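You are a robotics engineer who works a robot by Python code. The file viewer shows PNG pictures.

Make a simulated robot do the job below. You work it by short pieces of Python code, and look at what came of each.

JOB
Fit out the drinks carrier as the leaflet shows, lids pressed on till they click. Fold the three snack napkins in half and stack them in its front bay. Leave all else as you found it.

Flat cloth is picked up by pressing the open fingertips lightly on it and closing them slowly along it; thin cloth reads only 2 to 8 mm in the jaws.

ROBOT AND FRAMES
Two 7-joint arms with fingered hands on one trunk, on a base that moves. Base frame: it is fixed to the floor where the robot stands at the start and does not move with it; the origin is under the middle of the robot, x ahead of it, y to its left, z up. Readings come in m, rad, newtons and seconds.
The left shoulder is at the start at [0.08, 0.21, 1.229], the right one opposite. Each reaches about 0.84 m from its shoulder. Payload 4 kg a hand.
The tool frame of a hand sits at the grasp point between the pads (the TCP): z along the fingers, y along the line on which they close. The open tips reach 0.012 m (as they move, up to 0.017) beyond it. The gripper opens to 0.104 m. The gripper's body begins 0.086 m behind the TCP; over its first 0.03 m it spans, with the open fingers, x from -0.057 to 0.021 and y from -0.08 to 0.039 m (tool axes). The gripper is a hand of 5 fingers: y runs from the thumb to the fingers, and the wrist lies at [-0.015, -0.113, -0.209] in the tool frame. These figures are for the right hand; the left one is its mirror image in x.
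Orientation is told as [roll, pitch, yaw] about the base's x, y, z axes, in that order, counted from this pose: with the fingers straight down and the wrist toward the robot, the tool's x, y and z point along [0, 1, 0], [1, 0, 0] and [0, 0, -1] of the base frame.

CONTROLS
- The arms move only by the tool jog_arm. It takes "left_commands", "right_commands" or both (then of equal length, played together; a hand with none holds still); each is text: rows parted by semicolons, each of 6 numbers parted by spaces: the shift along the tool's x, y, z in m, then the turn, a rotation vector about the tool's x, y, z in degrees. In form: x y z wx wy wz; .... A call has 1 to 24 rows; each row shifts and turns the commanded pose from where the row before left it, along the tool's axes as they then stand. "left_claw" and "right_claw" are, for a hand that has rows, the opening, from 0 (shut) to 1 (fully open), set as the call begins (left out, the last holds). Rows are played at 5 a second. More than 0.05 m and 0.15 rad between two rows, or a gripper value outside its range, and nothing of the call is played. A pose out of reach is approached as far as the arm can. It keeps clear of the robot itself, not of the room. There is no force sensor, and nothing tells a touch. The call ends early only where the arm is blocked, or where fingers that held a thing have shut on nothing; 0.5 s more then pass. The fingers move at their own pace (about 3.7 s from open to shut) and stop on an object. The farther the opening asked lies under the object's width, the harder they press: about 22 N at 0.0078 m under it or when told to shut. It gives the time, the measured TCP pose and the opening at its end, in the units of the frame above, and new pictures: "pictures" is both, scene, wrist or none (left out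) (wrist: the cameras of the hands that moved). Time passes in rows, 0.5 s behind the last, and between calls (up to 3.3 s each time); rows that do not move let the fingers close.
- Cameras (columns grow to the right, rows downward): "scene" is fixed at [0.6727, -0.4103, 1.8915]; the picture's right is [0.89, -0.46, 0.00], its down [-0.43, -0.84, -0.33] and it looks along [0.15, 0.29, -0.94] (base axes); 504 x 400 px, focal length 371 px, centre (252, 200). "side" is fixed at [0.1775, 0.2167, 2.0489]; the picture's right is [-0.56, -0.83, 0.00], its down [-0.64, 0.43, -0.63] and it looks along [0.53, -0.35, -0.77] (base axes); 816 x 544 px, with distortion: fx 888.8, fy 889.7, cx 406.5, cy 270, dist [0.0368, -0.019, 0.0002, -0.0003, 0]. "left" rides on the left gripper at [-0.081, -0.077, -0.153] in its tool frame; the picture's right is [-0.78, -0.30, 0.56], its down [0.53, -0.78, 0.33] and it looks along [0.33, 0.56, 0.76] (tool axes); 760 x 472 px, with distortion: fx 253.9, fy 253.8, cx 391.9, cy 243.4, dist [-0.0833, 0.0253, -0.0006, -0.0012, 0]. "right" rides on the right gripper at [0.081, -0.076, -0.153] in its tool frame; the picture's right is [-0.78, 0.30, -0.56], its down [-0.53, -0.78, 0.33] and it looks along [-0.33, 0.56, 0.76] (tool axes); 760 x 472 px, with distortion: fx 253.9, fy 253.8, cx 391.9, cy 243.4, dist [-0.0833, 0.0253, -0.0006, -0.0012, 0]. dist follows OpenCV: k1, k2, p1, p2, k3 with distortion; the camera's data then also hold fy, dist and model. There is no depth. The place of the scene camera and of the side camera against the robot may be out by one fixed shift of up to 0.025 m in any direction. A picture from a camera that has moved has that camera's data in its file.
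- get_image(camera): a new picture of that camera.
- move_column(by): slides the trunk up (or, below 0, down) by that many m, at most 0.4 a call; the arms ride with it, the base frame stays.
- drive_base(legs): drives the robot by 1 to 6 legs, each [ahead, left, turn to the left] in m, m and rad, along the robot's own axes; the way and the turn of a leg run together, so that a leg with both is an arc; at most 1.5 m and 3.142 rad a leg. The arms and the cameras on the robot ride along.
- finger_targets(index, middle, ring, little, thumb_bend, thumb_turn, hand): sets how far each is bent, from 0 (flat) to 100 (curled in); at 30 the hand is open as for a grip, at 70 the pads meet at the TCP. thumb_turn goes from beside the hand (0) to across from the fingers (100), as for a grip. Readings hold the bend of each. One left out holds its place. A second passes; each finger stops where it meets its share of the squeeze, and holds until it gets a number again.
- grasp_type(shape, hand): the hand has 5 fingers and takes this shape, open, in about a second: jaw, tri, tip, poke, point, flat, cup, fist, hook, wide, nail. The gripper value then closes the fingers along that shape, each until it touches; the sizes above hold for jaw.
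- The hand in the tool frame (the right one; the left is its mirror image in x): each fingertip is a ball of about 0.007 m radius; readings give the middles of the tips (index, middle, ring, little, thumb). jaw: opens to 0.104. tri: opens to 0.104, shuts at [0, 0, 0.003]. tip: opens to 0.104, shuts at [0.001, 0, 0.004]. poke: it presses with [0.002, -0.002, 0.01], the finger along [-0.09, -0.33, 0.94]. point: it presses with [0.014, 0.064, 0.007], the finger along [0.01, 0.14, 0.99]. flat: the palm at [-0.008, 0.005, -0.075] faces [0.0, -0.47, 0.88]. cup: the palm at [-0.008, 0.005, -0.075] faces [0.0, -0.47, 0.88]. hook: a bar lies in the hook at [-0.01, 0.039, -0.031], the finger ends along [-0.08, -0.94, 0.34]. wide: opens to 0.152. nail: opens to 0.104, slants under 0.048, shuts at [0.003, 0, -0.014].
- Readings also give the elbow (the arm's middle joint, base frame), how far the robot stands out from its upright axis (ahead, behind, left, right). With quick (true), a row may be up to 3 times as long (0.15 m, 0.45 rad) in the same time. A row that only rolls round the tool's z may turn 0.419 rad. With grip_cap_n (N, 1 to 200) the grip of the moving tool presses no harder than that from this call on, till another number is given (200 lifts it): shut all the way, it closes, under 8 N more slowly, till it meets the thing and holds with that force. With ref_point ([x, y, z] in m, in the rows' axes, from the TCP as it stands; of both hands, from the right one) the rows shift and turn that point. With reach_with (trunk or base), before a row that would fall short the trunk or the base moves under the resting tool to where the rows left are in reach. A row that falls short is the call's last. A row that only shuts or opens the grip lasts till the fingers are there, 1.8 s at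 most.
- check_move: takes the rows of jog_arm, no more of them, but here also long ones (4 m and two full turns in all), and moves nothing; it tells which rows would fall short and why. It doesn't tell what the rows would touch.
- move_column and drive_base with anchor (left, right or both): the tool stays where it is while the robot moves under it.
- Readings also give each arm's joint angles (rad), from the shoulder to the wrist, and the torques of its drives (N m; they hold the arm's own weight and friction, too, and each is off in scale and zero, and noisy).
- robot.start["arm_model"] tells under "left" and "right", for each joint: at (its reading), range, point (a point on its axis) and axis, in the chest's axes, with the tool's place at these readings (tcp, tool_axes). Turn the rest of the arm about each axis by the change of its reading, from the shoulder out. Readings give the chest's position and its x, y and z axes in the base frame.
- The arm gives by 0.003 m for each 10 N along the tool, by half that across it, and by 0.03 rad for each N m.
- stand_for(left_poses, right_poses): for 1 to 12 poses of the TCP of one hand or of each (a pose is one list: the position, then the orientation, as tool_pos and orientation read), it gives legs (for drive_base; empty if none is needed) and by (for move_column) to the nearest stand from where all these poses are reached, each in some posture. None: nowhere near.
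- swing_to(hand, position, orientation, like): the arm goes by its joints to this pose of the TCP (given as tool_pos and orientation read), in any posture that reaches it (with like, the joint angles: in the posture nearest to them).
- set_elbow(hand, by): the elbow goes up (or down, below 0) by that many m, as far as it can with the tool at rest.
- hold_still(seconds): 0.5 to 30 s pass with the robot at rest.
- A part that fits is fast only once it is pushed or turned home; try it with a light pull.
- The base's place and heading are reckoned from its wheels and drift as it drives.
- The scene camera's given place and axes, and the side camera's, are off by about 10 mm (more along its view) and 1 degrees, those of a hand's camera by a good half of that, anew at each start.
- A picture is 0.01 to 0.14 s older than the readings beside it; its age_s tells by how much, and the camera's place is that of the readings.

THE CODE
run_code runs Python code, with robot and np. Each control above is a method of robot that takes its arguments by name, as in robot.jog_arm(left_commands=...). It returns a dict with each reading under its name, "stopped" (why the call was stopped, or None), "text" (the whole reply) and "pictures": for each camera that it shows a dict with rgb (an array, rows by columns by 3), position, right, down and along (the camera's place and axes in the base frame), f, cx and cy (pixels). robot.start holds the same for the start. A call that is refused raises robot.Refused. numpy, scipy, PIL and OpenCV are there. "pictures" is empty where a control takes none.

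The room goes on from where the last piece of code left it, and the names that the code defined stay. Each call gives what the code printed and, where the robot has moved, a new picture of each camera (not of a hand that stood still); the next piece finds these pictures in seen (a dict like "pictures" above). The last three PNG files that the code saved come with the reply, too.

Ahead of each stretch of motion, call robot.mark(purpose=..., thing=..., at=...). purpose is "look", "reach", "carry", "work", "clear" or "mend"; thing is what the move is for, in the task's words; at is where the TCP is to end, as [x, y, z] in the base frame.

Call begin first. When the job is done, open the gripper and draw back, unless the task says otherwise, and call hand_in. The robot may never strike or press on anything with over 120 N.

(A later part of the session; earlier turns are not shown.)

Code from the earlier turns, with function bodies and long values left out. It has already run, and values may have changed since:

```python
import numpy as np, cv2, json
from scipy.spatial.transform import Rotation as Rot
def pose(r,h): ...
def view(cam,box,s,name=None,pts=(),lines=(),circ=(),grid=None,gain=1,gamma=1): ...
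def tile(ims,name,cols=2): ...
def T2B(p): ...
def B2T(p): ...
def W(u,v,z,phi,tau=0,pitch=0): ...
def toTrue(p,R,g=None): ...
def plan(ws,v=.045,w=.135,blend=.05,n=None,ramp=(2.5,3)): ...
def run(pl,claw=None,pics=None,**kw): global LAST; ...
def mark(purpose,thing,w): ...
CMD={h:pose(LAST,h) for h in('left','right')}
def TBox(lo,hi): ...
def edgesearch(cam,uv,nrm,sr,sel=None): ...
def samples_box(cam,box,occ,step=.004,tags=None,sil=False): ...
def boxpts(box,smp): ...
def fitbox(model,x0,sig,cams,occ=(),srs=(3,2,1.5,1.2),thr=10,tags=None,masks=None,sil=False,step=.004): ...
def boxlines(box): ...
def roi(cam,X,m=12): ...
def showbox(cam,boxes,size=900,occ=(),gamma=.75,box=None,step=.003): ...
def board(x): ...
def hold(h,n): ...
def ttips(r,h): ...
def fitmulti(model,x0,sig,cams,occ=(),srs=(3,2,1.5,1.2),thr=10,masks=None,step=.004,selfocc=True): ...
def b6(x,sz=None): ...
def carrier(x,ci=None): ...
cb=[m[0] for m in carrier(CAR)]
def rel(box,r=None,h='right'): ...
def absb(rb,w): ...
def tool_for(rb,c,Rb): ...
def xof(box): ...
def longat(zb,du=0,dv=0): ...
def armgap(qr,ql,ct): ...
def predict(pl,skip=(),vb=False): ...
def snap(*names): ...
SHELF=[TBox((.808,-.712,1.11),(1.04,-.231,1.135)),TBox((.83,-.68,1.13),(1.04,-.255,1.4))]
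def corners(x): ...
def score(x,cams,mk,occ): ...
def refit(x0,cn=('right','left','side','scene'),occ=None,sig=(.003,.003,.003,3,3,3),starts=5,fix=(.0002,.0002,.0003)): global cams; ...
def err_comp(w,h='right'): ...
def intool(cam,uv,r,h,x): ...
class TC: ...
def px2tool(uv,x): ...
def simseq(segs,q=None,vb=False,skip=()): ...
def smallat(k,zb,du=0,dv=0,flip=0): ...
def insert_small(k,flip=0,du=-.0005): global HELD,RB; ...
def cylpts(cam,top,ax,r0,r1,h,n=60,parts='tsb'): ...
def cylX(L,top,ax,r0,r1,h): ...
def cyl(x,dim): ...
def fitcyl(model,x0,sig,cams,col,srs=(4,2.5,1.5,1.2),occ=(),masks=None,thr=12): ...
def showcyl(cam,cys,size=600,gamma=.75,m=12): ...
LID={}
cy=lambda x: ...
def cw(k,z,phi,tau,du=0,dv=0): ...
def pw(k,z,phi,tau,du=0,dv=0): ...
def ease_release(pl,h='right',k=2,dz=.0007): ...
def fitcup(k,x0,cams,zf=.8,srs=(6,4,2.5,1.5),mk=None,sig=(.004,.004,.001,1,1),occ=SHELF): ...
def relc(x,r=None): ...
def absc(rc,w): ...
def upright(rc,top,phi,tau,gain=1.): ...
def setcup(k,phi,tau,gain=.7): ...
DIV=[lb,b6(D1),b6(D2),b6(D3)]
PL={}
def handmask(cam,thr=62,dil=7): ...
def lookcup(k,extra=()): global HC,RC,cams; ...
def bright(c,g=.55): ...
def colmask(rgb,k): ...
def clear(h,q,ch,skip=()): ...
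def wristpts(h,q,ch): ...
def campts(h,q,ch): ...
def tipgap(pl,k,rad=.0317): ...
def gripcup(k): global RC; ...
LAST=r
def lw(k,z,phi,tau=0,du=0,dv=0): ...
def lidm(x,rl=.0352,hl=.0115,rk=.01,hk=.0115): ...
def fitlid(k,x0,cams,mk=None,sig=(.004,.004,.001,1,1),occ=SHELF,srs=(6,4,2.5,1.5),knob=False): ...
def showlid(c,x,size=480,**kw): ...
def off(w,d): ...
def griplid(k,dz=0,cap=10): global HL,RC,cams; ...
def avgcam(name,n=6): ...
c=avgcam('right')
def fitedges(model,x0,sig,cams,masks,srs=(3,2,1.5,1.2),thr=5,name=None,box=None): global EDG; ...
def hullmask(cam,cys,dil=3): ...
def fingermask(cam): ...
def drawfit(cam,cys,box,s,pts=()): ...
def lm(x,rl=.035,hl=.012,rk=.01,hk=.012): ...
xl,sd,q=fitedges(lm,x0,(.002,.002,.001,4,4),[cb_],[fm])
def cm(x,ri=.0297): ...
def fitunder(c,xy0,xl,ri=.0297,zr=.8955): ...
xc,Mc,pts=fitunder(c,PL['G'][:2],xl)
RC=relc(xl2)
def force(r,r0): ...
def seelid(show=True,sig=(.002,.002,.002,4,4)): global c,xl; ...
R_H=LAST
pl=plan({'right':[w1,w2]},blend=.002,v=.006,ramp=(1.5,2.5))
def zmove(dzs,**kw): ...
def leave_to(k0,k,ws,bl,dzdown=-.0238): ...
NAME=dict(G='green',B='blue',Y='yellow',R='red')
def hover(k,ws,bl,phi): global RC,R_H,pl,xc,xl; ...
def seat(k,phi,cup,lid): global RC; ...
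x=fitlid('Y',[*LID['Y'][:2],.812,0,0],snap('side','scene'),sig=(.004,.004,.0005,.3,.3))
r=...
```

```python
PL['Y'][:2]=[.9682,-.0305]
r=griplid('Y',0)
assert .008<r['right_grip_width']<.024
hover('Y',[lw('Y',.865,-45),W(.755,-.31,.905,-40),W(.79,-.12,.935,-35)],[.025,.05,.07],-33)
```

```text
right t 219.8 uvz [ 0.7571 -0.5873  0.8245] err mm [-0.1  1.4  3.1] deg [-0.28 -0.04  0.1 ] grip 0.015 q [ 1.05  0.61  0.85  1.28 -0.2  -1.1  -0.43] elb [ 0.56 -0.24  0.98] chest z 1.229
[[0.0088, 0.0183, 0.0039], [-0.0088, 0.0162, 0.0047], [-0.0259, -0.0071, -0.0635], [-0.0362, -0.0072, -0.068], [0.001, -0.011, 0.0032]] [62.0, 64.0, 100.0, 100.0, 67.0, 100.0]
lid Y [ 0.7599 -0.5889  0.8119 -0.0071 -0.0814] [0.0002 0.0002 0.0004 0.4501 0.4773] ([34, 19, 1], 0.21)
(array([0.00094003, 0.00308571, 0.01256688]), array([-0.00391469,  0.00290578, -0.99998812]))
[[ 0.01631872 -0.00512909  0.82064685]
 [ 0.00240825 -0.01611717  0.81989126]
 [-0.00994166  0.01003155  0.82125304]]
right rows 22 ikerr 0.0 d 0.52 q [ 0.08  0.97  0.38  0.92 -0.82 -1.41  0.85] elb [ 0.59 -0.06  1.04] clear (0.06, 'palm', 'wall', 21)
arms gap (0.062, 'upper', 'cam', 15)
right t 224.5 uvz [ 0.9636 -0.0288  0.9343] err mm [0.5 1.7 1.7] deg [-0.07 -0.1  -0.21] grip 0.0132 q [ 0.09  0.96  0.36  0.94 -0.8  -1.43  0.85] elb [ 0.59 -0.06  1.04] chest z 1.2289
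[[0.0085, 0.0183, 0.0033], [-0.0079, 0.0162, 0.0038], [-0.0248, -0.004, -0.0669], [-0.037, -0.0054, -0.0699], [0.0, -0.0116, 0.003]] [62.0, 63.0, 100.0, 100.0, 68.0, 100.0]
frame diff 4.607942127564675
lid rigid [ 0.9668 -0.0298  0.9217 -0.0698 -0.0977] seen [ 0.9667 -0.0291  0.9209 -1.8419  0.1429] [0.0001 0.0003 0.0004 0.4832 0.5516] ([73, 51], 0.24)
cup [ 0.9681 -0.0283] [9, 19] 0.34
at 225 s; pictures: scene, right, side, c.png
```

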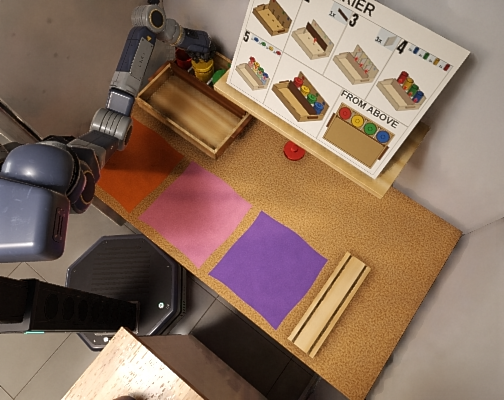

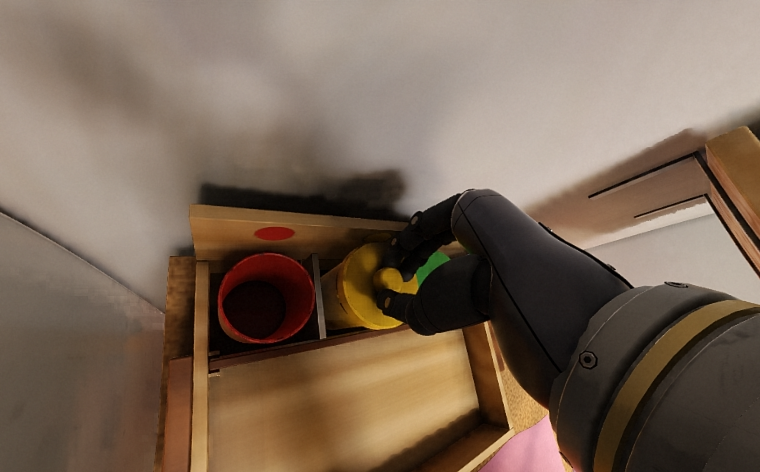

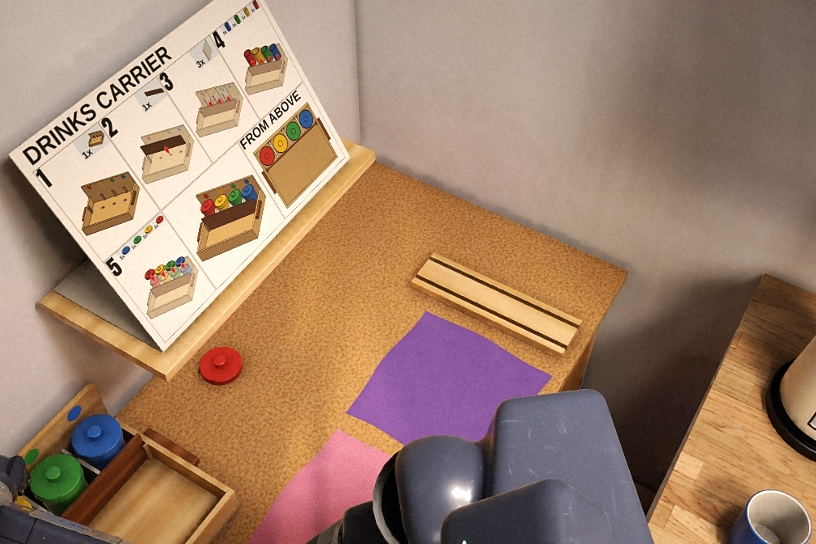

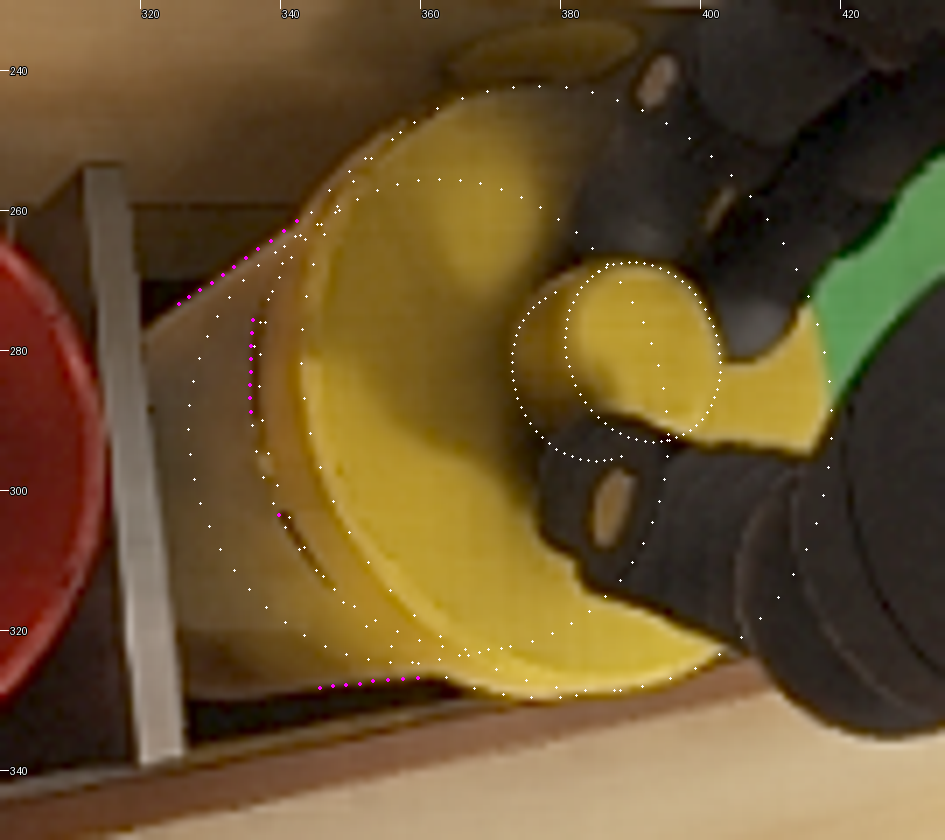

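```python
xx,sd,q=fitedges(lambda x:[(cyl([*x[:2],.8955,0,0],(x[2],x[2],.02)),'t')],[.9682,.0511,.0317],(.002,.002,.001),[bright(c,.6)],[None]); print(np.round(xx,4),q)
cams=snap('scene','left','side')
for cs in ([cams[0]],[cams[1]],cams[:2]):
    for k in 'YR':
        try: fitcup(k,[*PL[k][:2],.8955,0,0],cs,occ=SHELF+cb+DIV,sig=(.002,.002,.0003,.3,.3),srs=(3,2,1.5),mk=[hullmask(c_,[m[0] for m in lm(xl)],2) for c_ in cs])
        except Exception as e: print(e)
tile([showcyl(c_,[m[0] for m in lm(xl)]+[cyl([.9681,-.0295,.8955,0,0],(.0317,.0313,.03))],size=600) for c_ in cams[:2]],'c.png',cols=2)
```

```text
[0.9682 0.0511 0.032 ] ([53], 0.17)
Y [ 0.9676 -0.03    0.8955  0.0099  0.0114] [0.0014 0.0016 0.0003 0.2995 0.2994] ([10], 0.17)
R [ 0.9664  0.0489  0.8955 -0.0147  0.0036] [0.0012 0.001  0.0003 0.2994 0.2996] ([17], 0.18)
Y [ 0.9681 -0.0306  0.8955 -0.0025  0.001 ] [0.002  0.0009 0.0003 0.2995 0.3   ] ([2], 0.22)
R [ 0.9702  0.05    0.8958  0.0411 -0.1515] [0.0014 0.0004 0.0003 0.2893 0.2921] ([41], 0.2)
Y [ 0.9672 -0.0304  0.8955  0.0038  0.0137] [0.0012 0.0008 0.0003 0.2994 0.2992] ([9, 2], 0.15)
R [ 0.9681  0.0498  0.8959  0.0612 -0.149 ] [0.001  0.0004 0.0002 0.2917 0.2931] ([17, 40], 0.34)
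at 225 s; pictures: c.png
```

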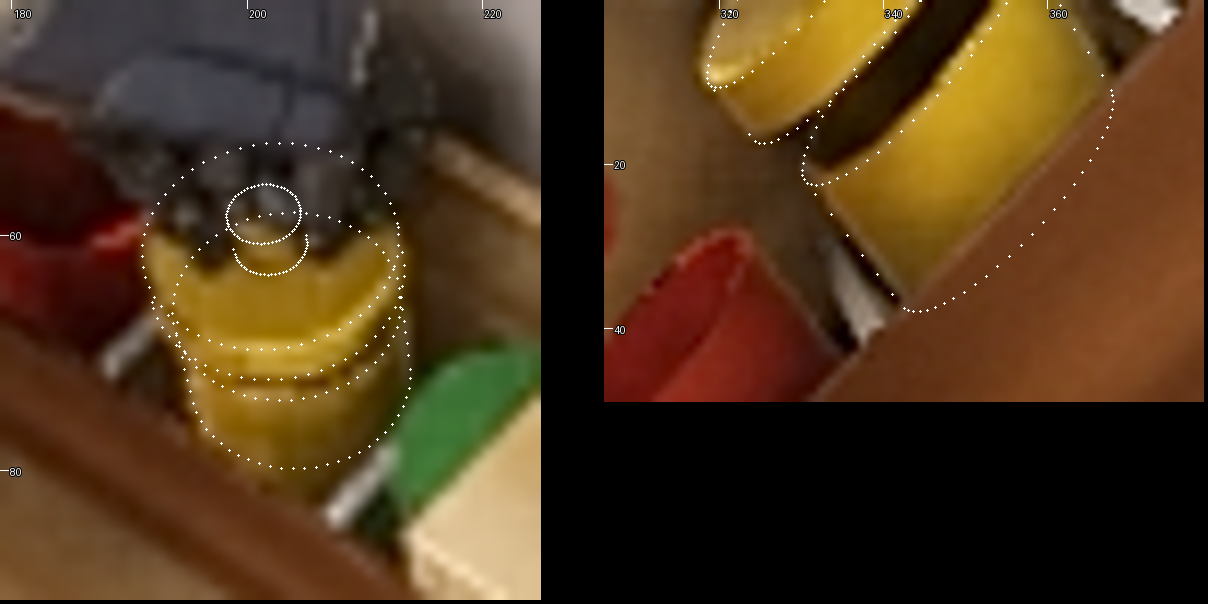

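```python
seat('Y',-33,[.9681,-.0297],[.9667,-.0292,.9213,-.9,0])
cams=snap('left','scene')
tile([drawfit(c,[],np.array([300,230,435,350]),5)]+[showcyl(c_,[m[0] for m in lm(xl)]+[cyl([.9681,-.030,.8955,0,0],(.0317,.0313,.03))],size=600) for c_ in cams],'c.png',cols=3)
```

```text
right t 225.8 uvz [ 0.9651 -0.0298  0.914 ] err mm [0.6 1.4 4.2] deg [-0.15 -0.43  0.09] grip 0.0132 q [ 0.09  0.93  0.37  0.93 -0.78 -1.38  0.87] elb [ 0.58 -0.06  1.03] chest z 1.229
frame diff 7.941944506393101
lid rigid [ 0.9682 -0.03    0.901  -0.0839 -0.3277] seen [ 0.9683 -0.0298  0.9008 -1.6778  0.6993] [0.0001 0.0003 0.0004 0.4616 0.5741] ([72, 62], 0.33)
F [ 0.5  0.4 -3.3]
right t 227.1 uvz [ 0.9652 -0.0287  0.9121] err mm [ 0.7  2.5 26.3] deg [ 0.44 -1.62 -0.02] grip 0.0136 q [ 0.1   0.92  0.37  0.91 -0.78 -1.34  0.89] elb [ 0.58 -0.06  1.03] chest z 1.2292
frame diff 8.773108088016652
lid rigid [ 0.9687 -0.0287  0.8992  0.5061 -1.5263] seen [ 0.9683 -0.0297  0.8997 -1.9192 -0.4473] [0.0001 0.0003 0.0004 0.5317 0.5627] ([70, 58], 0.3)
F [  4.4   0.5 -32.3] [[0.0081, 0.0183, 0.0035], [-0.0086, 0.0162, 0.0036], [-0.0248, -0.004, -0.0669], [-0.037, -0.0054, -0.0699], [-0.0009, -0.0111, 0.0031]]
right t 228.5 uvz [ 0.9651 -0.0301  0.936 ] err mm [0.6 1.2 1.7] deg [ 0.03 -0.14 -0.03] grip 0.013 q [ 0.09  0.96  0.36  0.96 -0.78 -1.43  0.84] elb [ 0.59 -0.06  1.04] chest z 1.2288
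frame diff 6.798484426107642
lid rigid [ 0.9681 -0.0302  0.923   0.1018 -0.0386] seen [ 0.9682 -0.0307  0.9226 -1.3914  2.6456] [0.0001 0.0003 0.0004 0.494  0.5431] ([69, 49], 0.28)
F [-0.2  0.1  1.5]
at 229 s; pictures: scene, side
```

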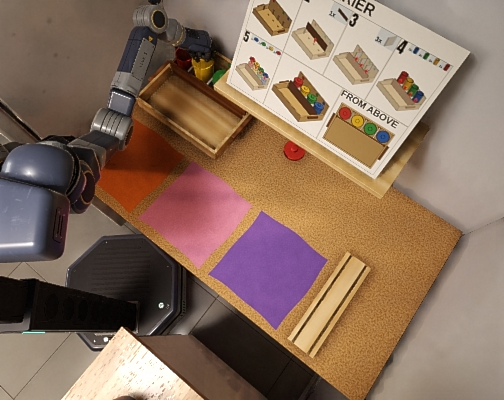

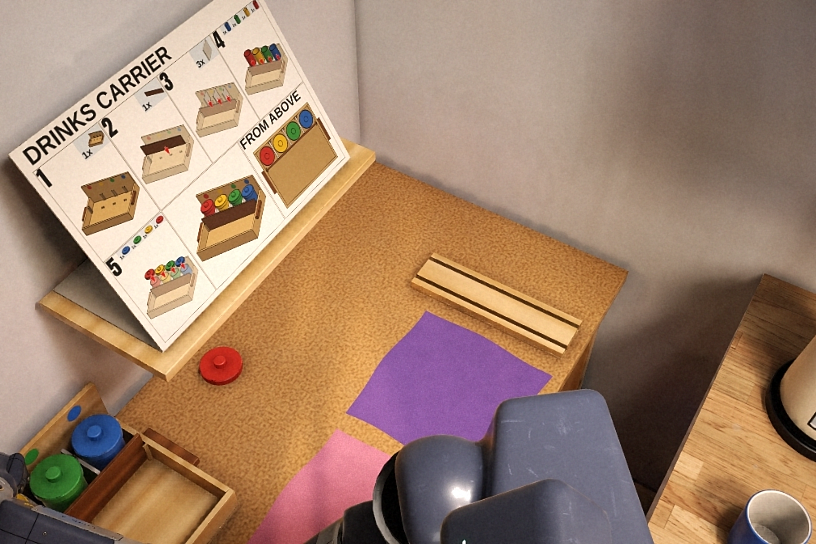

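```python
tile([drawfit(c,[],np.array([300,230,435,350]),4)]+[showcyl(c_,[m[0] for m in lm(xl)]+[cyl([.9681,-.030,.8955,0,0],(.0317,.0313,.03))],size=500) for c_ in cams],'d.png',cols=3)
```

```text
at 229 s; pictures: d.png
```

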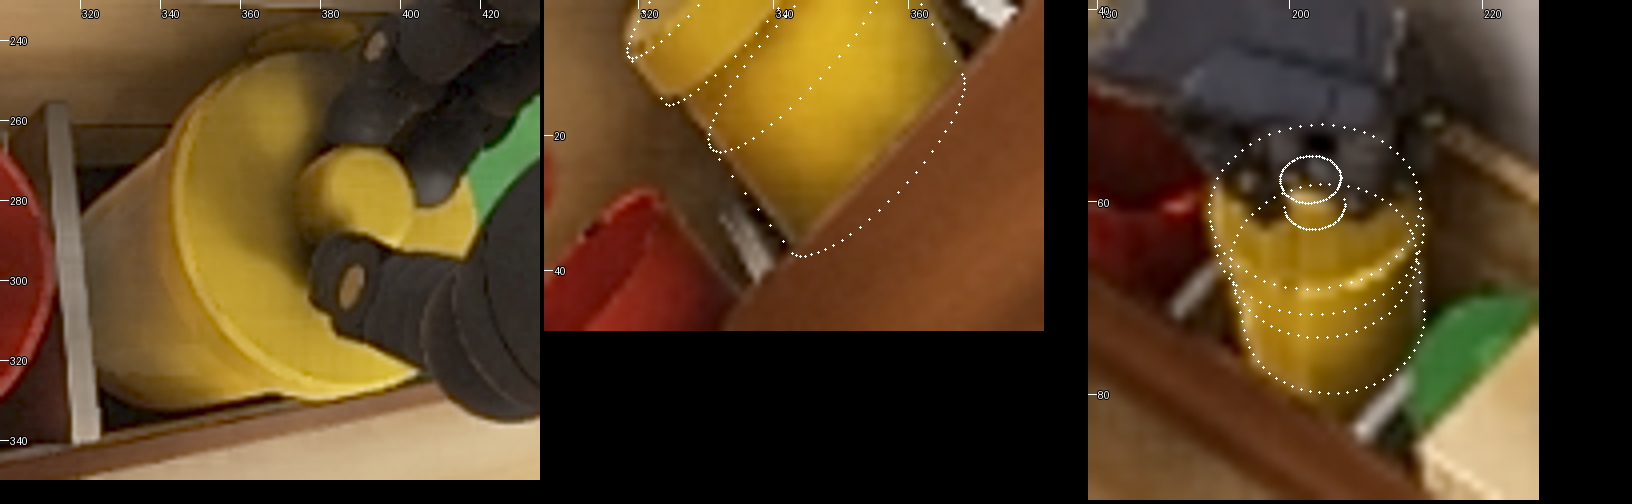

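```python
x=fitlid('R',[*LID['R'][:2],.812,0,0],snap('side','scene'),sig=(.004,.004,.0005,.3,.3)); assert np.linalg.norm(x[:2]-LID['R'][:2])<.002
ws=[W(.80,-.11,.935,-32),W(.765,-.28,.89,-30),W(.80,-.385,.846,-30),lw('R',.841,-30),off(lw('R',.824,-30),[-.0003,-.001,-.0026])]; bl=[.07,.05,.04,.006]
cur=toTrue(*CMD['right']); simseq([('toR',ws,bl)])
r=leave_to('Y','R',ws,bl)
```

```text
lid R [ 0.9395 -0.4242  0.8118  0.016  -0.043 ] [0.0003 0.0003 0.0004 0.2915 0.2894] ([63, 43], 0.11)
toR 17 err 0.0 d 0.51 q [ 0.75  0.77  0.72  0.98 -0.4  -0.96 -0.13] max6 1.67 elb [ 0.6 -0.2  1. ] (0.023, 'wrist', 'shelf', 13) (0.066, 'upper', 'cam', 3)
right t 229.6 uvz [ 0.9651 -0.0297  0.9129] err mm [0.6 1.6 2.4] deg [ 0.08 -0.17  0.09] grip 0.0141 q [ 0.08  0.93  0.39  0.93 -0.8  -1.37  0.86] elb [ 0.58 -0.06  1.03] chest z 1.2282
down: lid [ 0.9682 -0.0297  0.8999  0.1501 -0.0694] F [ 1.7 -0.1 -0.6]
right rows 22 ikerr 0.0 d 0.511 q [ 0.74  0.78  0.74  0.98 -0.41 -0.96 -0.14] elb [ 0.6 -0.2  1. ] clear (0.024, 'wrist', 'shelf', 18)
arms gap (0.062, 'upper', 'cam', 7)
right t 232.6 uvz [ 0.9252 -0.0491  0.941 ] err mm [0.6 1.3 1.9] deg [ 0.21 -0.09 -0.22] grip 0.0286 q [ 0.03  0.84  0.4   1.21 -0.77 -1.52  0.75] elb [ 0.56 -0.06  1.01] chest z 1.2282
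right t 236.5 uvz [ 0.9388 -0.4244  0.8247] err mm [-0.1  0.9  3.3] deg [ 0.04 -0.16 -0.23] grip 0.0372 q [ 0.75  0.76  0.7   1.01 -0.38 -0.98 -0.12] elb [ 0.59 -0.19  1.  ] chest z 1.2282
[[0.0088, 0.0279, 0.0035], [-0.0084, 0.0269, 0.0035], [-0.0253, -0.0066, -0.0557], [-0.0355, -0.0081, -0.0617], [-0.0003, -0.0274, 0.0025]] [55.0, 55.0, 95.0, 96.0, 56.0, 100.0]
lid R [ 0.9397 -0.4239  0.8117  0.0084 -0.018 ] [0.0002 0.0002 0.0004 0.2778 0.2962] ([22, 17, 26], 0.13)
[[ 0.02767552 -0.00691571  0.82127341]
 [ 0.01815115 -0.02127276  0.82123701]
 [-0.02468751  0.01306564  0.82214461]]
at 237 s; pictures: scene, right, side, c.png
```

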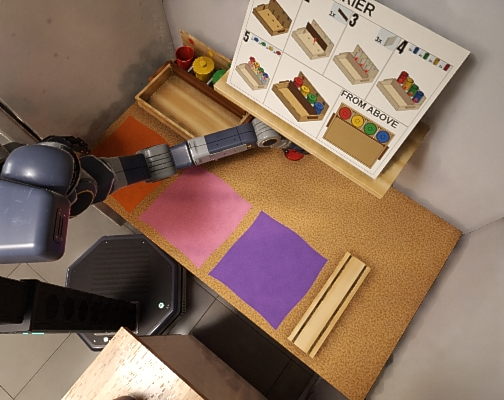

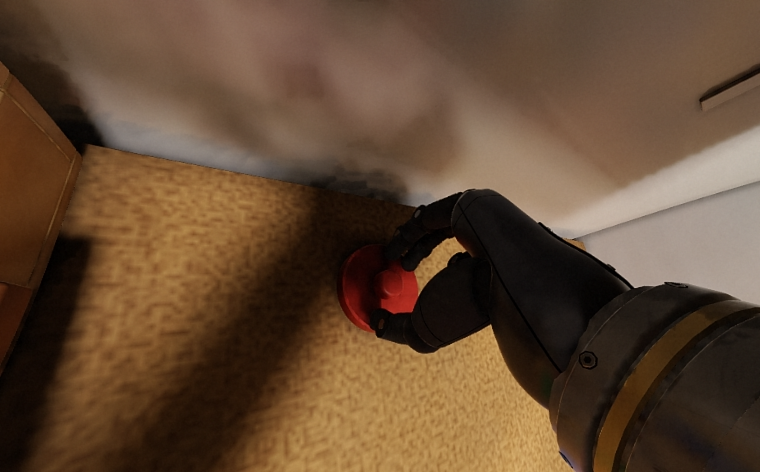

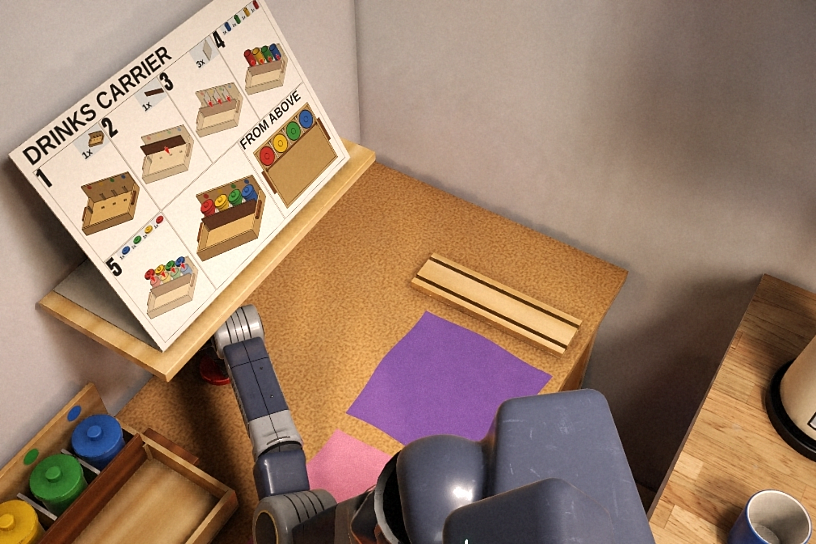

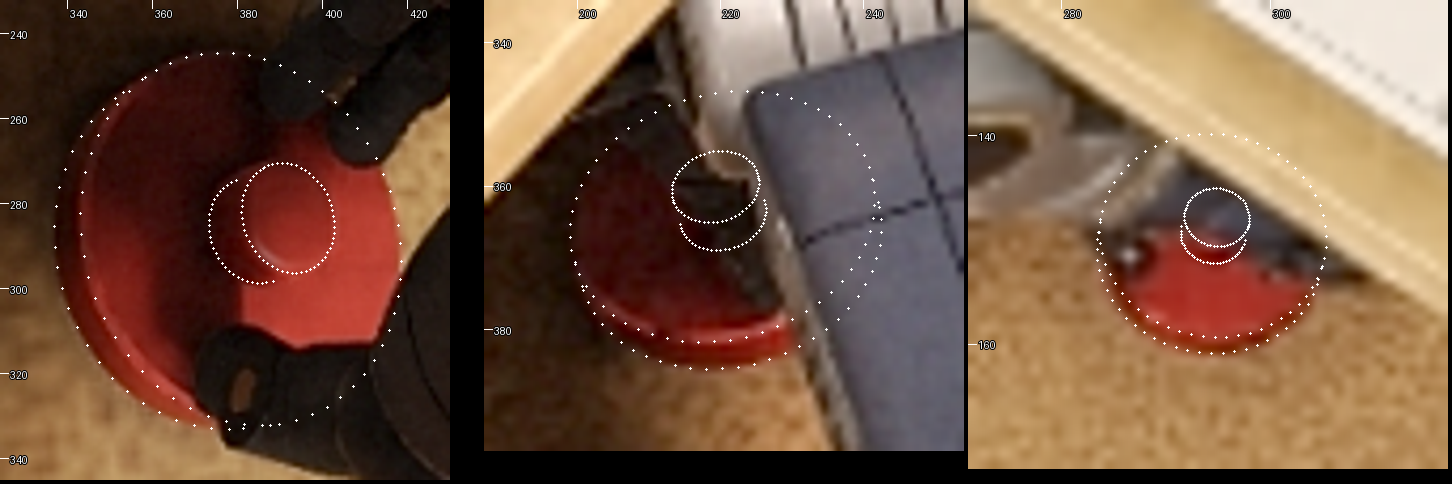

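```python
PL['R'][:2]=[.9682,.0508]
ws=[lw('R',.836,-30,0,-.005,.001),W(.80,-.39,.84,-30),W(.75,-.32,.90,-25),W(.78,-.07,.936,-10)]; bl=[.005,.04,.04,.07]
simseq([('R',ws+[pw('R',.933,0,0)],bl)])
r=griplid('R',-.0025)
assert .008<r['right_grip_width']<.024
hover('R',ws,bl,0)
```

```text
R 19 err 0.0 d 0.523 q [ 0.08  0.97  0.32  0.9  -0.5  -1.23  0.37] max6 1.64 elb [ 0.59 -0.06  1.04] (0.029, 'cam', 'cab', 18) (0.064, 'upper', 'cam', 13)
right t 237.6 uvz [ 0.9387 -0.4239  0.8253] err mm [-0.2  1.4  6.4] deg [ 0.1  -0.06 -0.23] grip 0.018 q [ 0.75  0.76  0.7   1.   -0.39 -0.98 -0.12] elb [ 0.59 -0.19  1.  ] chest z 1.2282
[[0.0085, 0.0198, 0.0047], [-0.0087, 0.0163, 0.0044], [-0.0253, -0.0066, -0.0557], [-0.0355, -0.0081, -0.0617], [0.0005, -0.0217, 0.0036]] [61.0, 62.0, 95.0, 96.0, 63.0, 100.0]
lid R [ 0.9413 -0.4245  0.8118 -0.0283 -0.0089] [0.0002 0.0003 0.0004 0.4265 0.4844] ([25, 16, 30], 0.14)
(array([0.0007853 , 0.00254832, 0.01349553]), array([ 0.00234771, -0.00038312, -0.99999717]))
[[ 0.01878082 -0.0020363   0.82061701]
 [ 0.00709612 -0.01513505  0.82088261]
 [-0.02110383  0.01194581  0.82170101]]
right rows 22 ikerr 0.0 d 0.518 q [ 0.07  0.96  0.32  0.93 -0.49 -1.25  0.36] elb [ 0.58 -0.06  1.04] clear (0.029, 'wrist', 'shelf', 2)
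arms gap (0.064, 'upper', 'cam', 15)
right t 242.6 uvz [0.9642 0.0501 0.9359] err mm [0.5 1.1 2.4] deg [ 0.15 -0.14 -0.04] grip 0.0143 q [ 0.06  0.95  0.34  0.96 -0.5  -1.26  0.35] elb [ 0.58 -0.05  1.04] chest z 1.2288
[[0.0085, 0.0166, 0.0043], [-0.0087, 0.0158, 0.0036], [-0.0252, -0.0052, -0.0644], [-0.0373, -0.0058, -0.0711], [-0.0005, -0.0107, 0.0029]] [61.0, 63.0, 100.0, 100.0, 66.0, 100.0]
frame diff 9.318273305084746
lid rigid [ 0.9668  0.051   0.9224  0.1519 -0.1366] seen [ 0.9667  0.0525  0.924  -1.8076  1.4906] [0.0002 0.0002 0.0005 0.5272 0.6201] ([70, 24], 0.36)
cup [0.9672 0.0529] [14, 18] 0.31
at 243 s; pictures: scene, right, side, c.png
```

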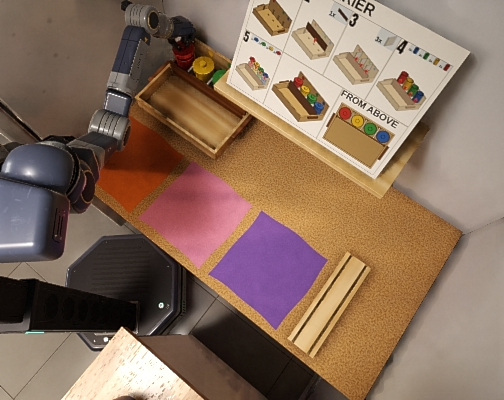

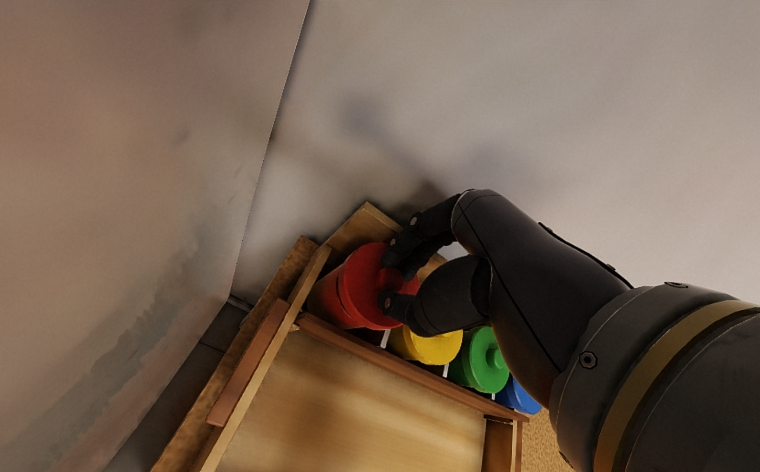

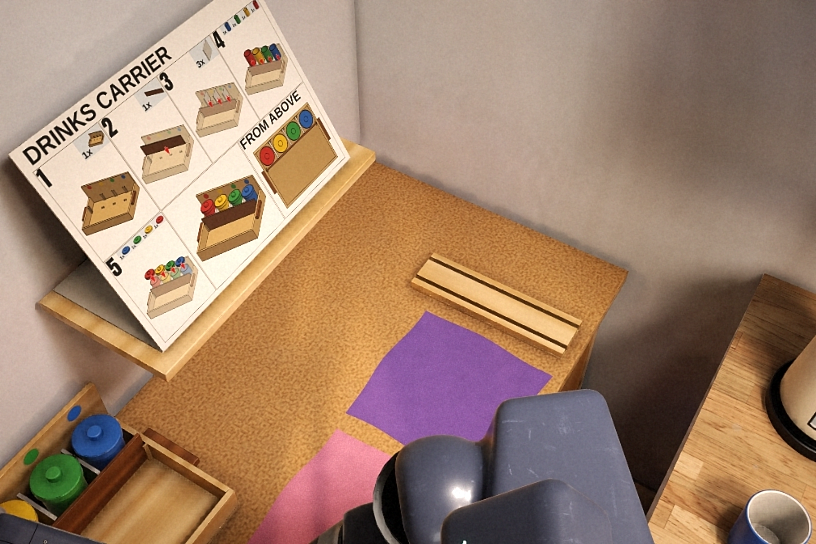

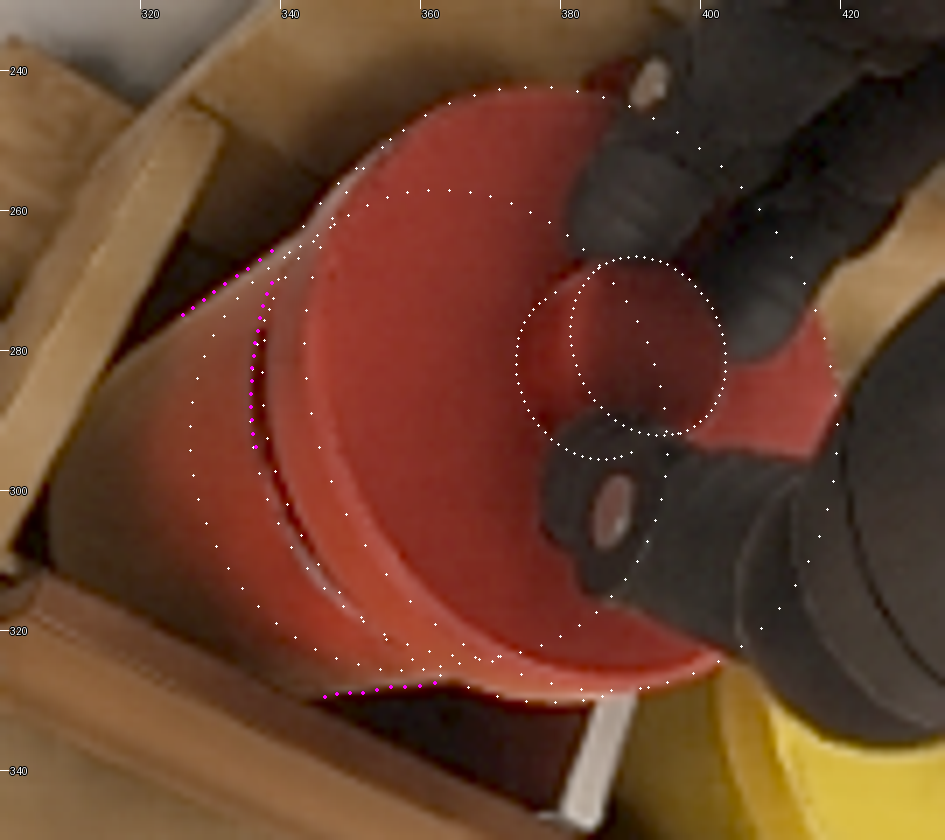

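```python
l0=snap('left')[0]; xl0=xl.copy()
seat('R',0,[.9678,.0518],[.9670,.0519,.9232,-.7,.5])
cams=snap('left','scene')
tile([drawfit(c,[],np.array([300,230,435,350]),3.5)]+[showcyl(c_,[m[0] for m in lm(x_)]+[cyl([.968,.051,.8955,0,0],(.0317,.0313,.03))],size=450) for c_,x_ in zip([l0]+cams,[xl0,xl,xl])],'c.png',cols=4)
```

```text
right t 244.0 uvz [0.9633 0.0506 0.9149] err mm [-1.   1.9  6.2] deg [-0.26 -0.73 -0.13] grip 0.0152 q [ 0.06  0.91  0.34  0.95 -0.5  -1.19  0.38] elb [ 0.57 -0.06  1.03] chest z 1.2289
frame diff 5.794208110318168
lid rigid [ 0.9664  0.0525  0.9023 -0.4148 -0.5884] seen [ 0.9651  0.0539  0.9053 -0.2063  2.0727] [0.0002 0.0002 0.0005 0.594  0.6139] ([70, 28], 0.4)
F [ 3.9  0.5 -5.7]
NOT DOWN
at 244 s; pictures: scene, right, side, c.png
```

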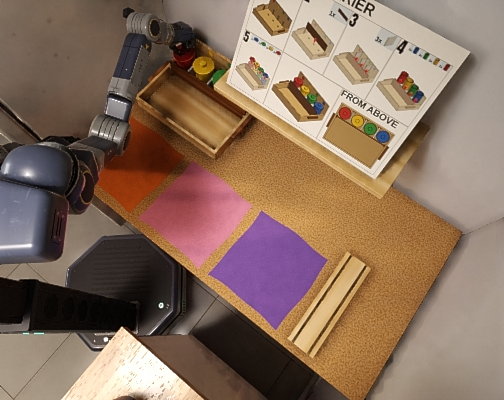

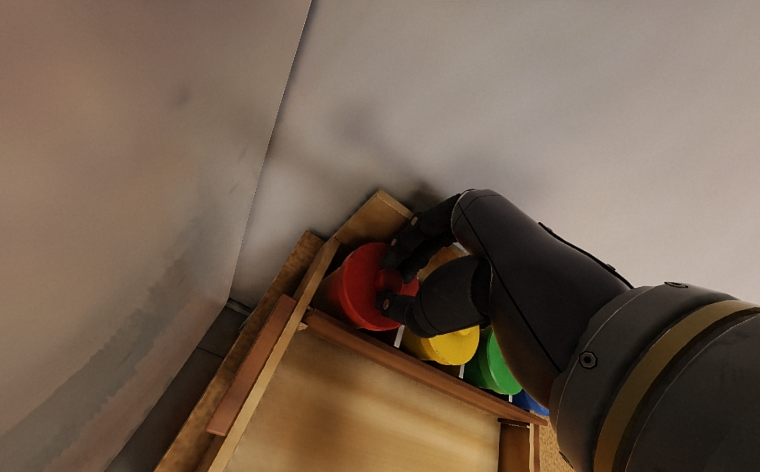

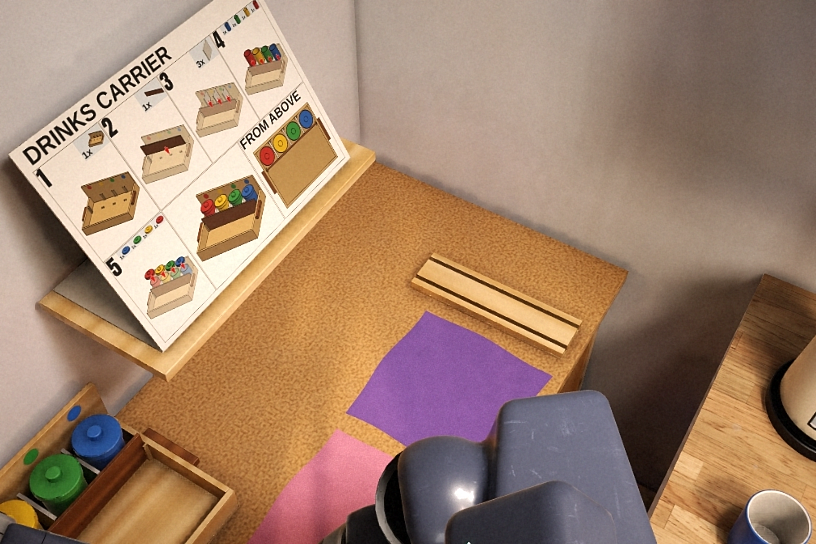

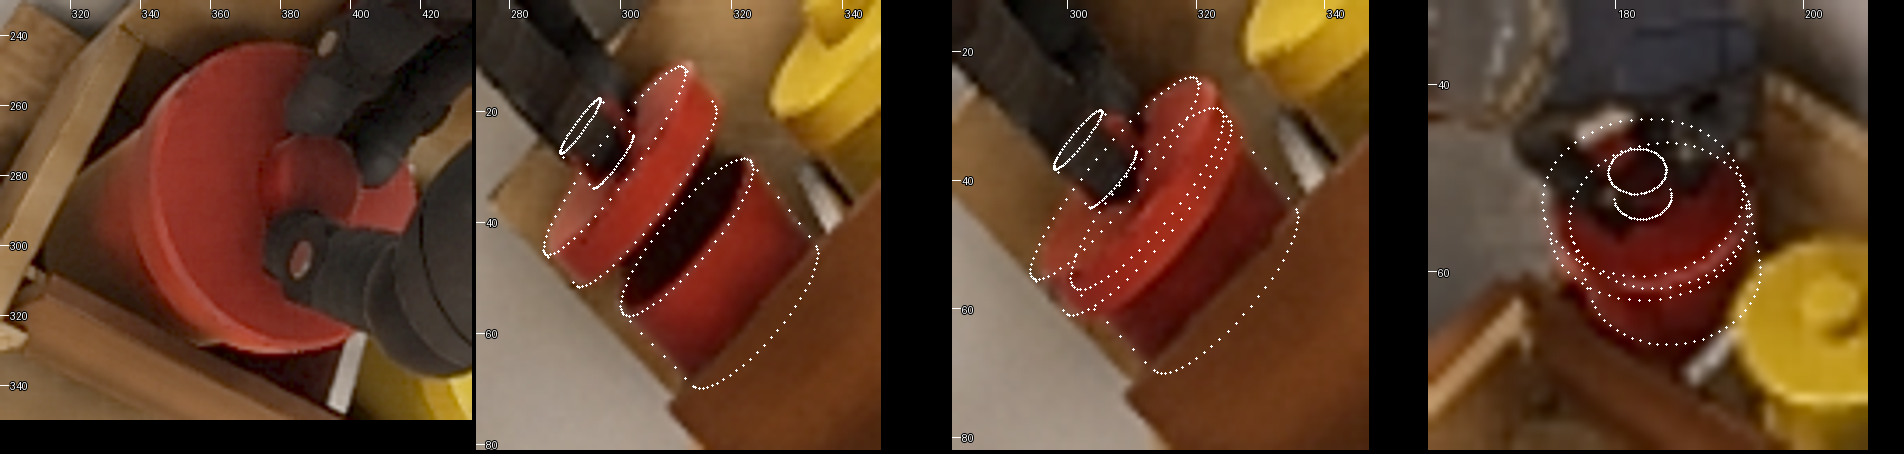

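```python
cl=avgcam('left',4); cs=avgcam('scene',4)
x0=absc(RC,toTrue(*pose(LAST,'right')))
x,sd,q=fitcyl(lambda x:[(cyl(x,(.0352,.0352,.012)),'tsb')],x0,(.002,.002,.002,3,3),[c,cl,cs],'R',srs=(2.5,1.5,1.2),masks=[fingermask(c),None,None]); print(np.round(x,4),np.round(sd,4),q)
x2,sd,q=fitedges(lambda x:[(cyl(x,(.0352,.0352,.012)),'tsb')],x0,(.002,.002,.002,3,3),[bright(c,.6),bright(cl,.6)],[fingermask(c),None]); print(np.round(x2,4),np.round(sd,4),q)
print(LAST['right_fingertips'],B2T(ttips(LAST,'right')))
tile([drawfit(c,[lm(x2)[0][0]],np.array([320,175,480,345]),5),drawfit(cl,[lm(x2)[0][0]],np.array([270,0,350,75]),11)],'c.png',cols=2)
```

```text
frame diff 4.185231749925662
frame diff 0.8206398809523809
[ 0.966   0.0527  0.9025 -0.274  -2.9104] [0.0004 0.0003 0.0004 0.6519 1.1927] ([13, 34, 26], 0.25)
[ 0.9656  0.0529  0.9031  0.151  -2.3825] [0.0001 0.0001 0.0002 0.4223 0.3203] ([48, 71], 0.19)
[[0.0081, 0.017, 0.0048], [-0.0085, 0.0151, 0.0025], [-0.0253, -0.0036, -0.0659], [-0.0373, -0.0058, -0.0711], [0.0005, -0.0128, 0.0037]] [[0.9804365  0.0587607  0.91053925]
 [0.97846447 0.04214178 0.91263277]
 [0.95830686 0.02469213 0.98045364]
 [0.95598064 0.01264458 0.98548607]
 [0.95060895 0.05119966 0.91093722]]
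at 244 s; pictures: c.png
```

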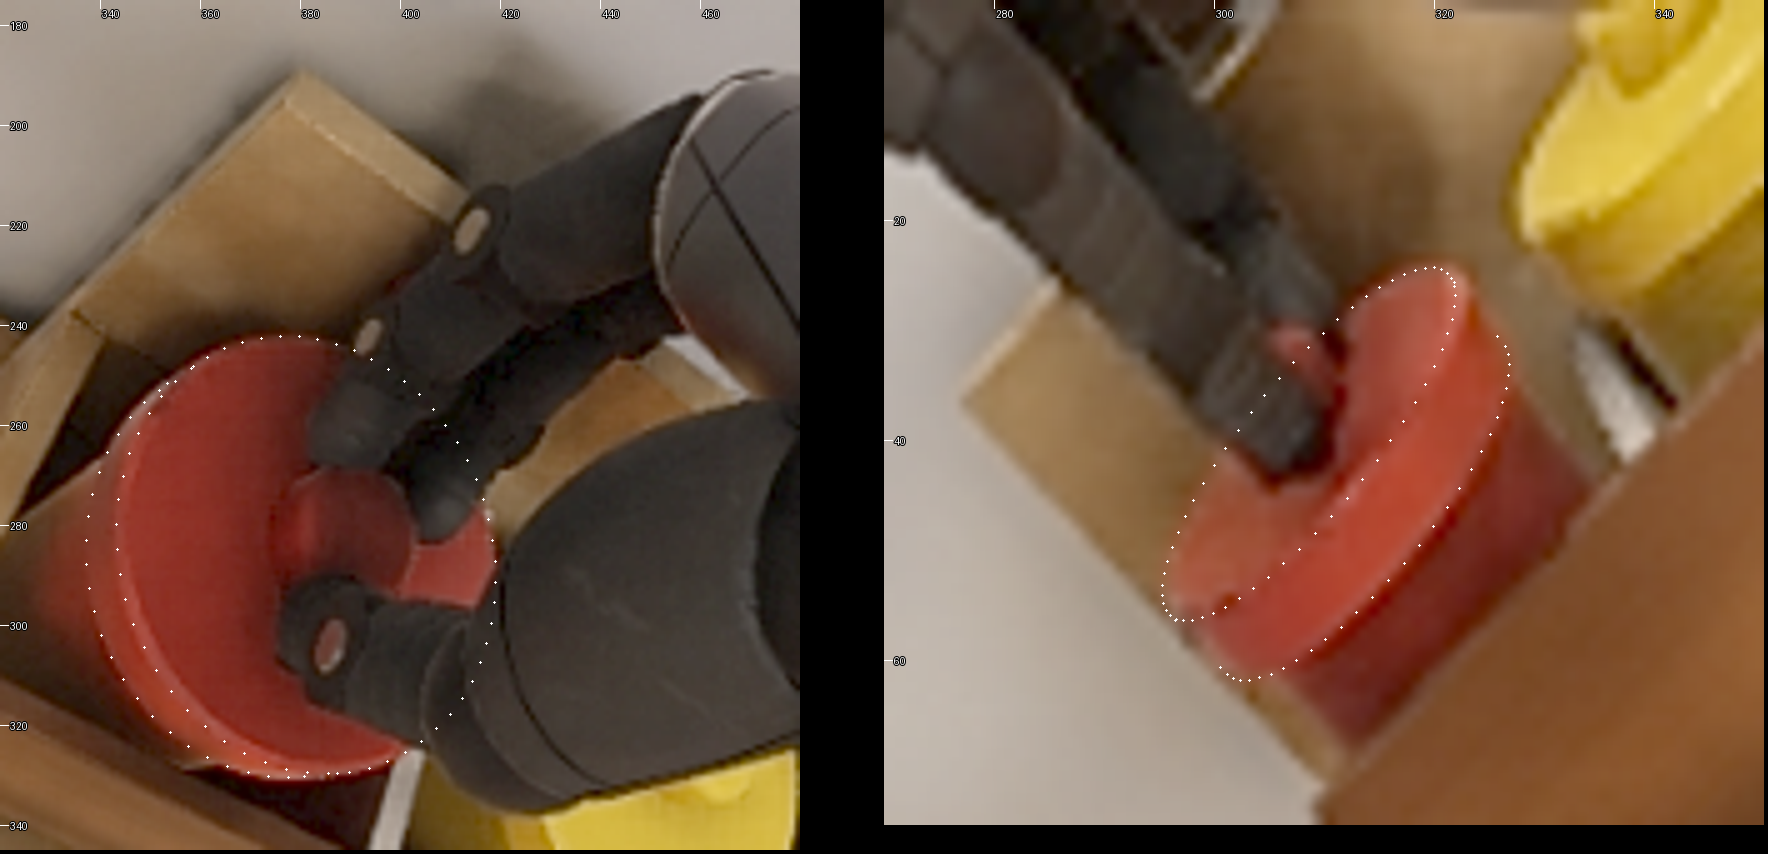

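```python
import inspect
print([m for m in dir(c) if not m.startswith('_')])
p,R=toTrue(*pose(LAST,'right'))
def onplane(cam,uv,p0,n):
    a=cam.onz(np.array(uv,float),0.8).reshape(-1); d=a-cam.pos; t=((p0-cam.pos)@n)/(d@n); return cam.pos+t*d
for nm,uv in (('DIP',(393.5,242.5)),('PIP',(413.5,221))):
    for xt in (.015,.017):
        X=onplane(c,uv,p+R[:,0]*xt,R[:,0]); print(nm,np.round(R.T@(X-p),4),np.round(B2T(X),4))
im=view(c,(340,175,480,290),8,gamma=.6,grid=20,lines=[[T2B([1.0072,-.1,.933]),T2B([1.0072,.0977,.933]),T2B([1.015,.0977,.933]),T2B([1.015,-.1,.933])],[T2B([1.0072,.0977,.933]),T2B([1.0072,.0977,.852])]]); im.save('c.png')
print(cb)
```

```text
['K', 'R', 'copy', 'd', 'onz', 'pos', 'proj', 'ray', 'rgb']
DIP [ 0.015   0.0287 -0.0045] [0.9919 0.0655 0.9201]
DIP [ 0.017   0.0254 -0.009 ] [0.9885 0.0675 0.9246]
PIP [ 0.015   0.0408 -0.0249] [1.0036 0.0653 0.9408]
PIP [ 0.017   0.0371 -0.0288] [0.9998 0.0673 0.9447]
[(array([0.72200157, 0.25443233, 0.8258893 ]), array([[ 0.90807898, -0.41879896,  0.        ],
       [ 0.41879896,  0.90807898,  0.        ],
       [ 0.        ,  0.        ,  1.        ]]), (np.float64(0.00860885970175325), np.float64(0.3419350409266026), np.float64(0.05177859370204507))), (array([0.90503551, 0.15531246, 0.8258893 ]), array([[ 0.90807898, -0.41879896,  0.        ],
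       [ 0.41879896,  0.90807898,  0.        ],
       [ 0.        ,  0.        ,  1.        ]]), (np.float64(0.24078709864106382), np.float64(0.008608859701753263), np.float64(0.05177859370204507))), (array([0.76543885, 0.45799896, 0.8258893 ]), array([[ 0.90807898, -0.41879896,  0.        ],
       [ 0.41879896,  0.90807898,  0.        ],
       [ 0.        ,  0.        ,  1.        ]]), (np.float64(0.24078709864106382), np.float64(0.008608859701753263), np.float64(0.05177859370204507))), (array([0.9484728 , 0.3588791 , 0.86671341]), array([[ 0.90807898, -0.41879896,  0.        ],
       [ 0.41879896,  0.90807898,  0.        ],
       [ 0.        ,  0.        ,  1.        ]]), (np.float64(0.00860885970175325), np.float64(0.3419350409266026), np.float64(0.13342682340977574))), (array([0.83523718, 0.30665571, 0.79918971]), array([[ 0.90807898, -0.41879896,  0.        ],
       [ 0.41879896,  0.90807898,  0.        ],
       [ 0.        ,  0.        ,  1.        ]]), (np.float64(0.24078709864106382), np.float64(0.32471732152309607), np.float64(0.018379424809788825)))]
at 244 s; pictures: c.png
```

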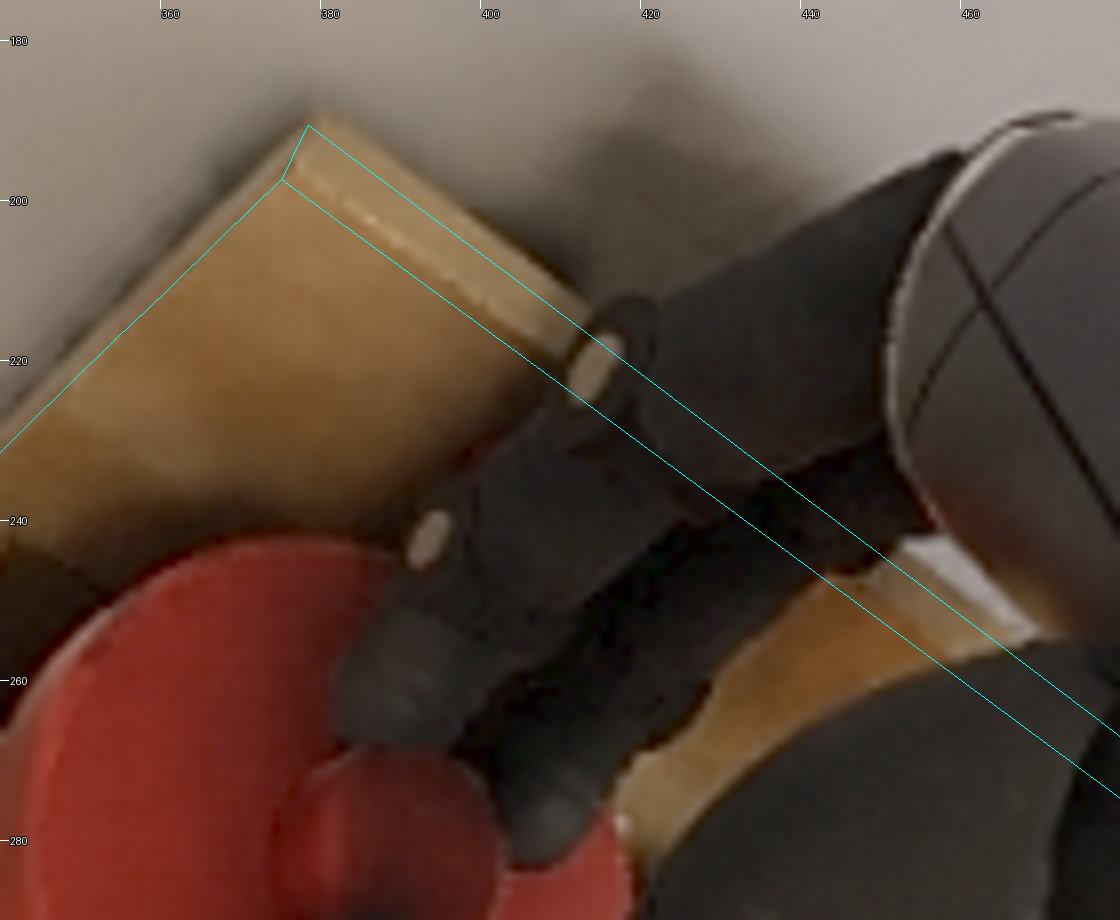

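```python
c0=CMD['right']; ctr=c0[0]+c0[1]@RC[0]; Ub=T2B(np.array([1.,0,0]))-T2B(np.zeros(3)); rows=[]
for f,dz in zip([.5,1,1,1,1,1],[-.002,-.007,-.014,-.020,-.0235,-.024]):
    Rn=c0[1]@Rot.from_euler('x',-2.5*f,degrees=True).as_matrix(); rows.append((ctr-Rn@RC[0]-Ub*.0022*f+[0,0,dz],Rn))
mark('work','red lid',off(toTrue(*pose(LAST,'right')),[0,0,-.002]))
r=run({'right':rows},pics='wrist'); print('F',np.round(force(r,R_H),1),r['right_fingertips'])
def seelid2():
    global c,cl,xl
    c=avgcam('right',4); cl=avgcam('left',4); x0=absc(RC,toTrue(*pose(LAST,'right'))); x0[3:]=0
    xl,sd,q=fitedges(lambda x:[(cyl(x,(.0352,.0352,.012)),'tsb')],x0,(.002,.002,.002,3,3),[bright(c,.6),bright(cl,.6)],[fingermask(c),None]); print(np.round(x0,4),np.round(xl,4),np.round(sd,4),q)
    tile([drawfit(c,[lm(xl)[0][0]],np.array([320,175,480,345]),5),drawfit(cl,[lm(xl)[0][0]],np.array([270,0,350,75]),11)],'c.png',cols=2)
seelid2()
```

```text
right t 245.3 uvz [0.9619 0.051  0.9115] err mm [ 0.3  2.2 26.9] deg [ 0.54 -0.92 -0.18] grip 0.018 q [ 0.05  0.87  0.33  0.97 -0.5  -1.14  0.4 ] elb [ 0.57 -0.06  1.02] chest z 1.2292
F [  7.7   2.8 -32.1] [[0.0087, 0.0194, 0.0046], [-0.0087, 0.0172, 0.0035], [-0.0253, -0.0036, -0.0659], [-0.0373, -0.0058, -0.0711], [0.0009, -0.0107, 0.0017]]
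frame diff 13.068044714540589
frame diff 2.748687927445733
[0.9656 0.053  0.899  0.     0.    ] [ 0.9662  0.0531  0.9003 -0.009  -1.7197] [0.0002 0.0001 0.0002 0.4352 0.3531] ([47, 72], 0.24)
at 245 s; pictures: scene, right, side, c.png
```

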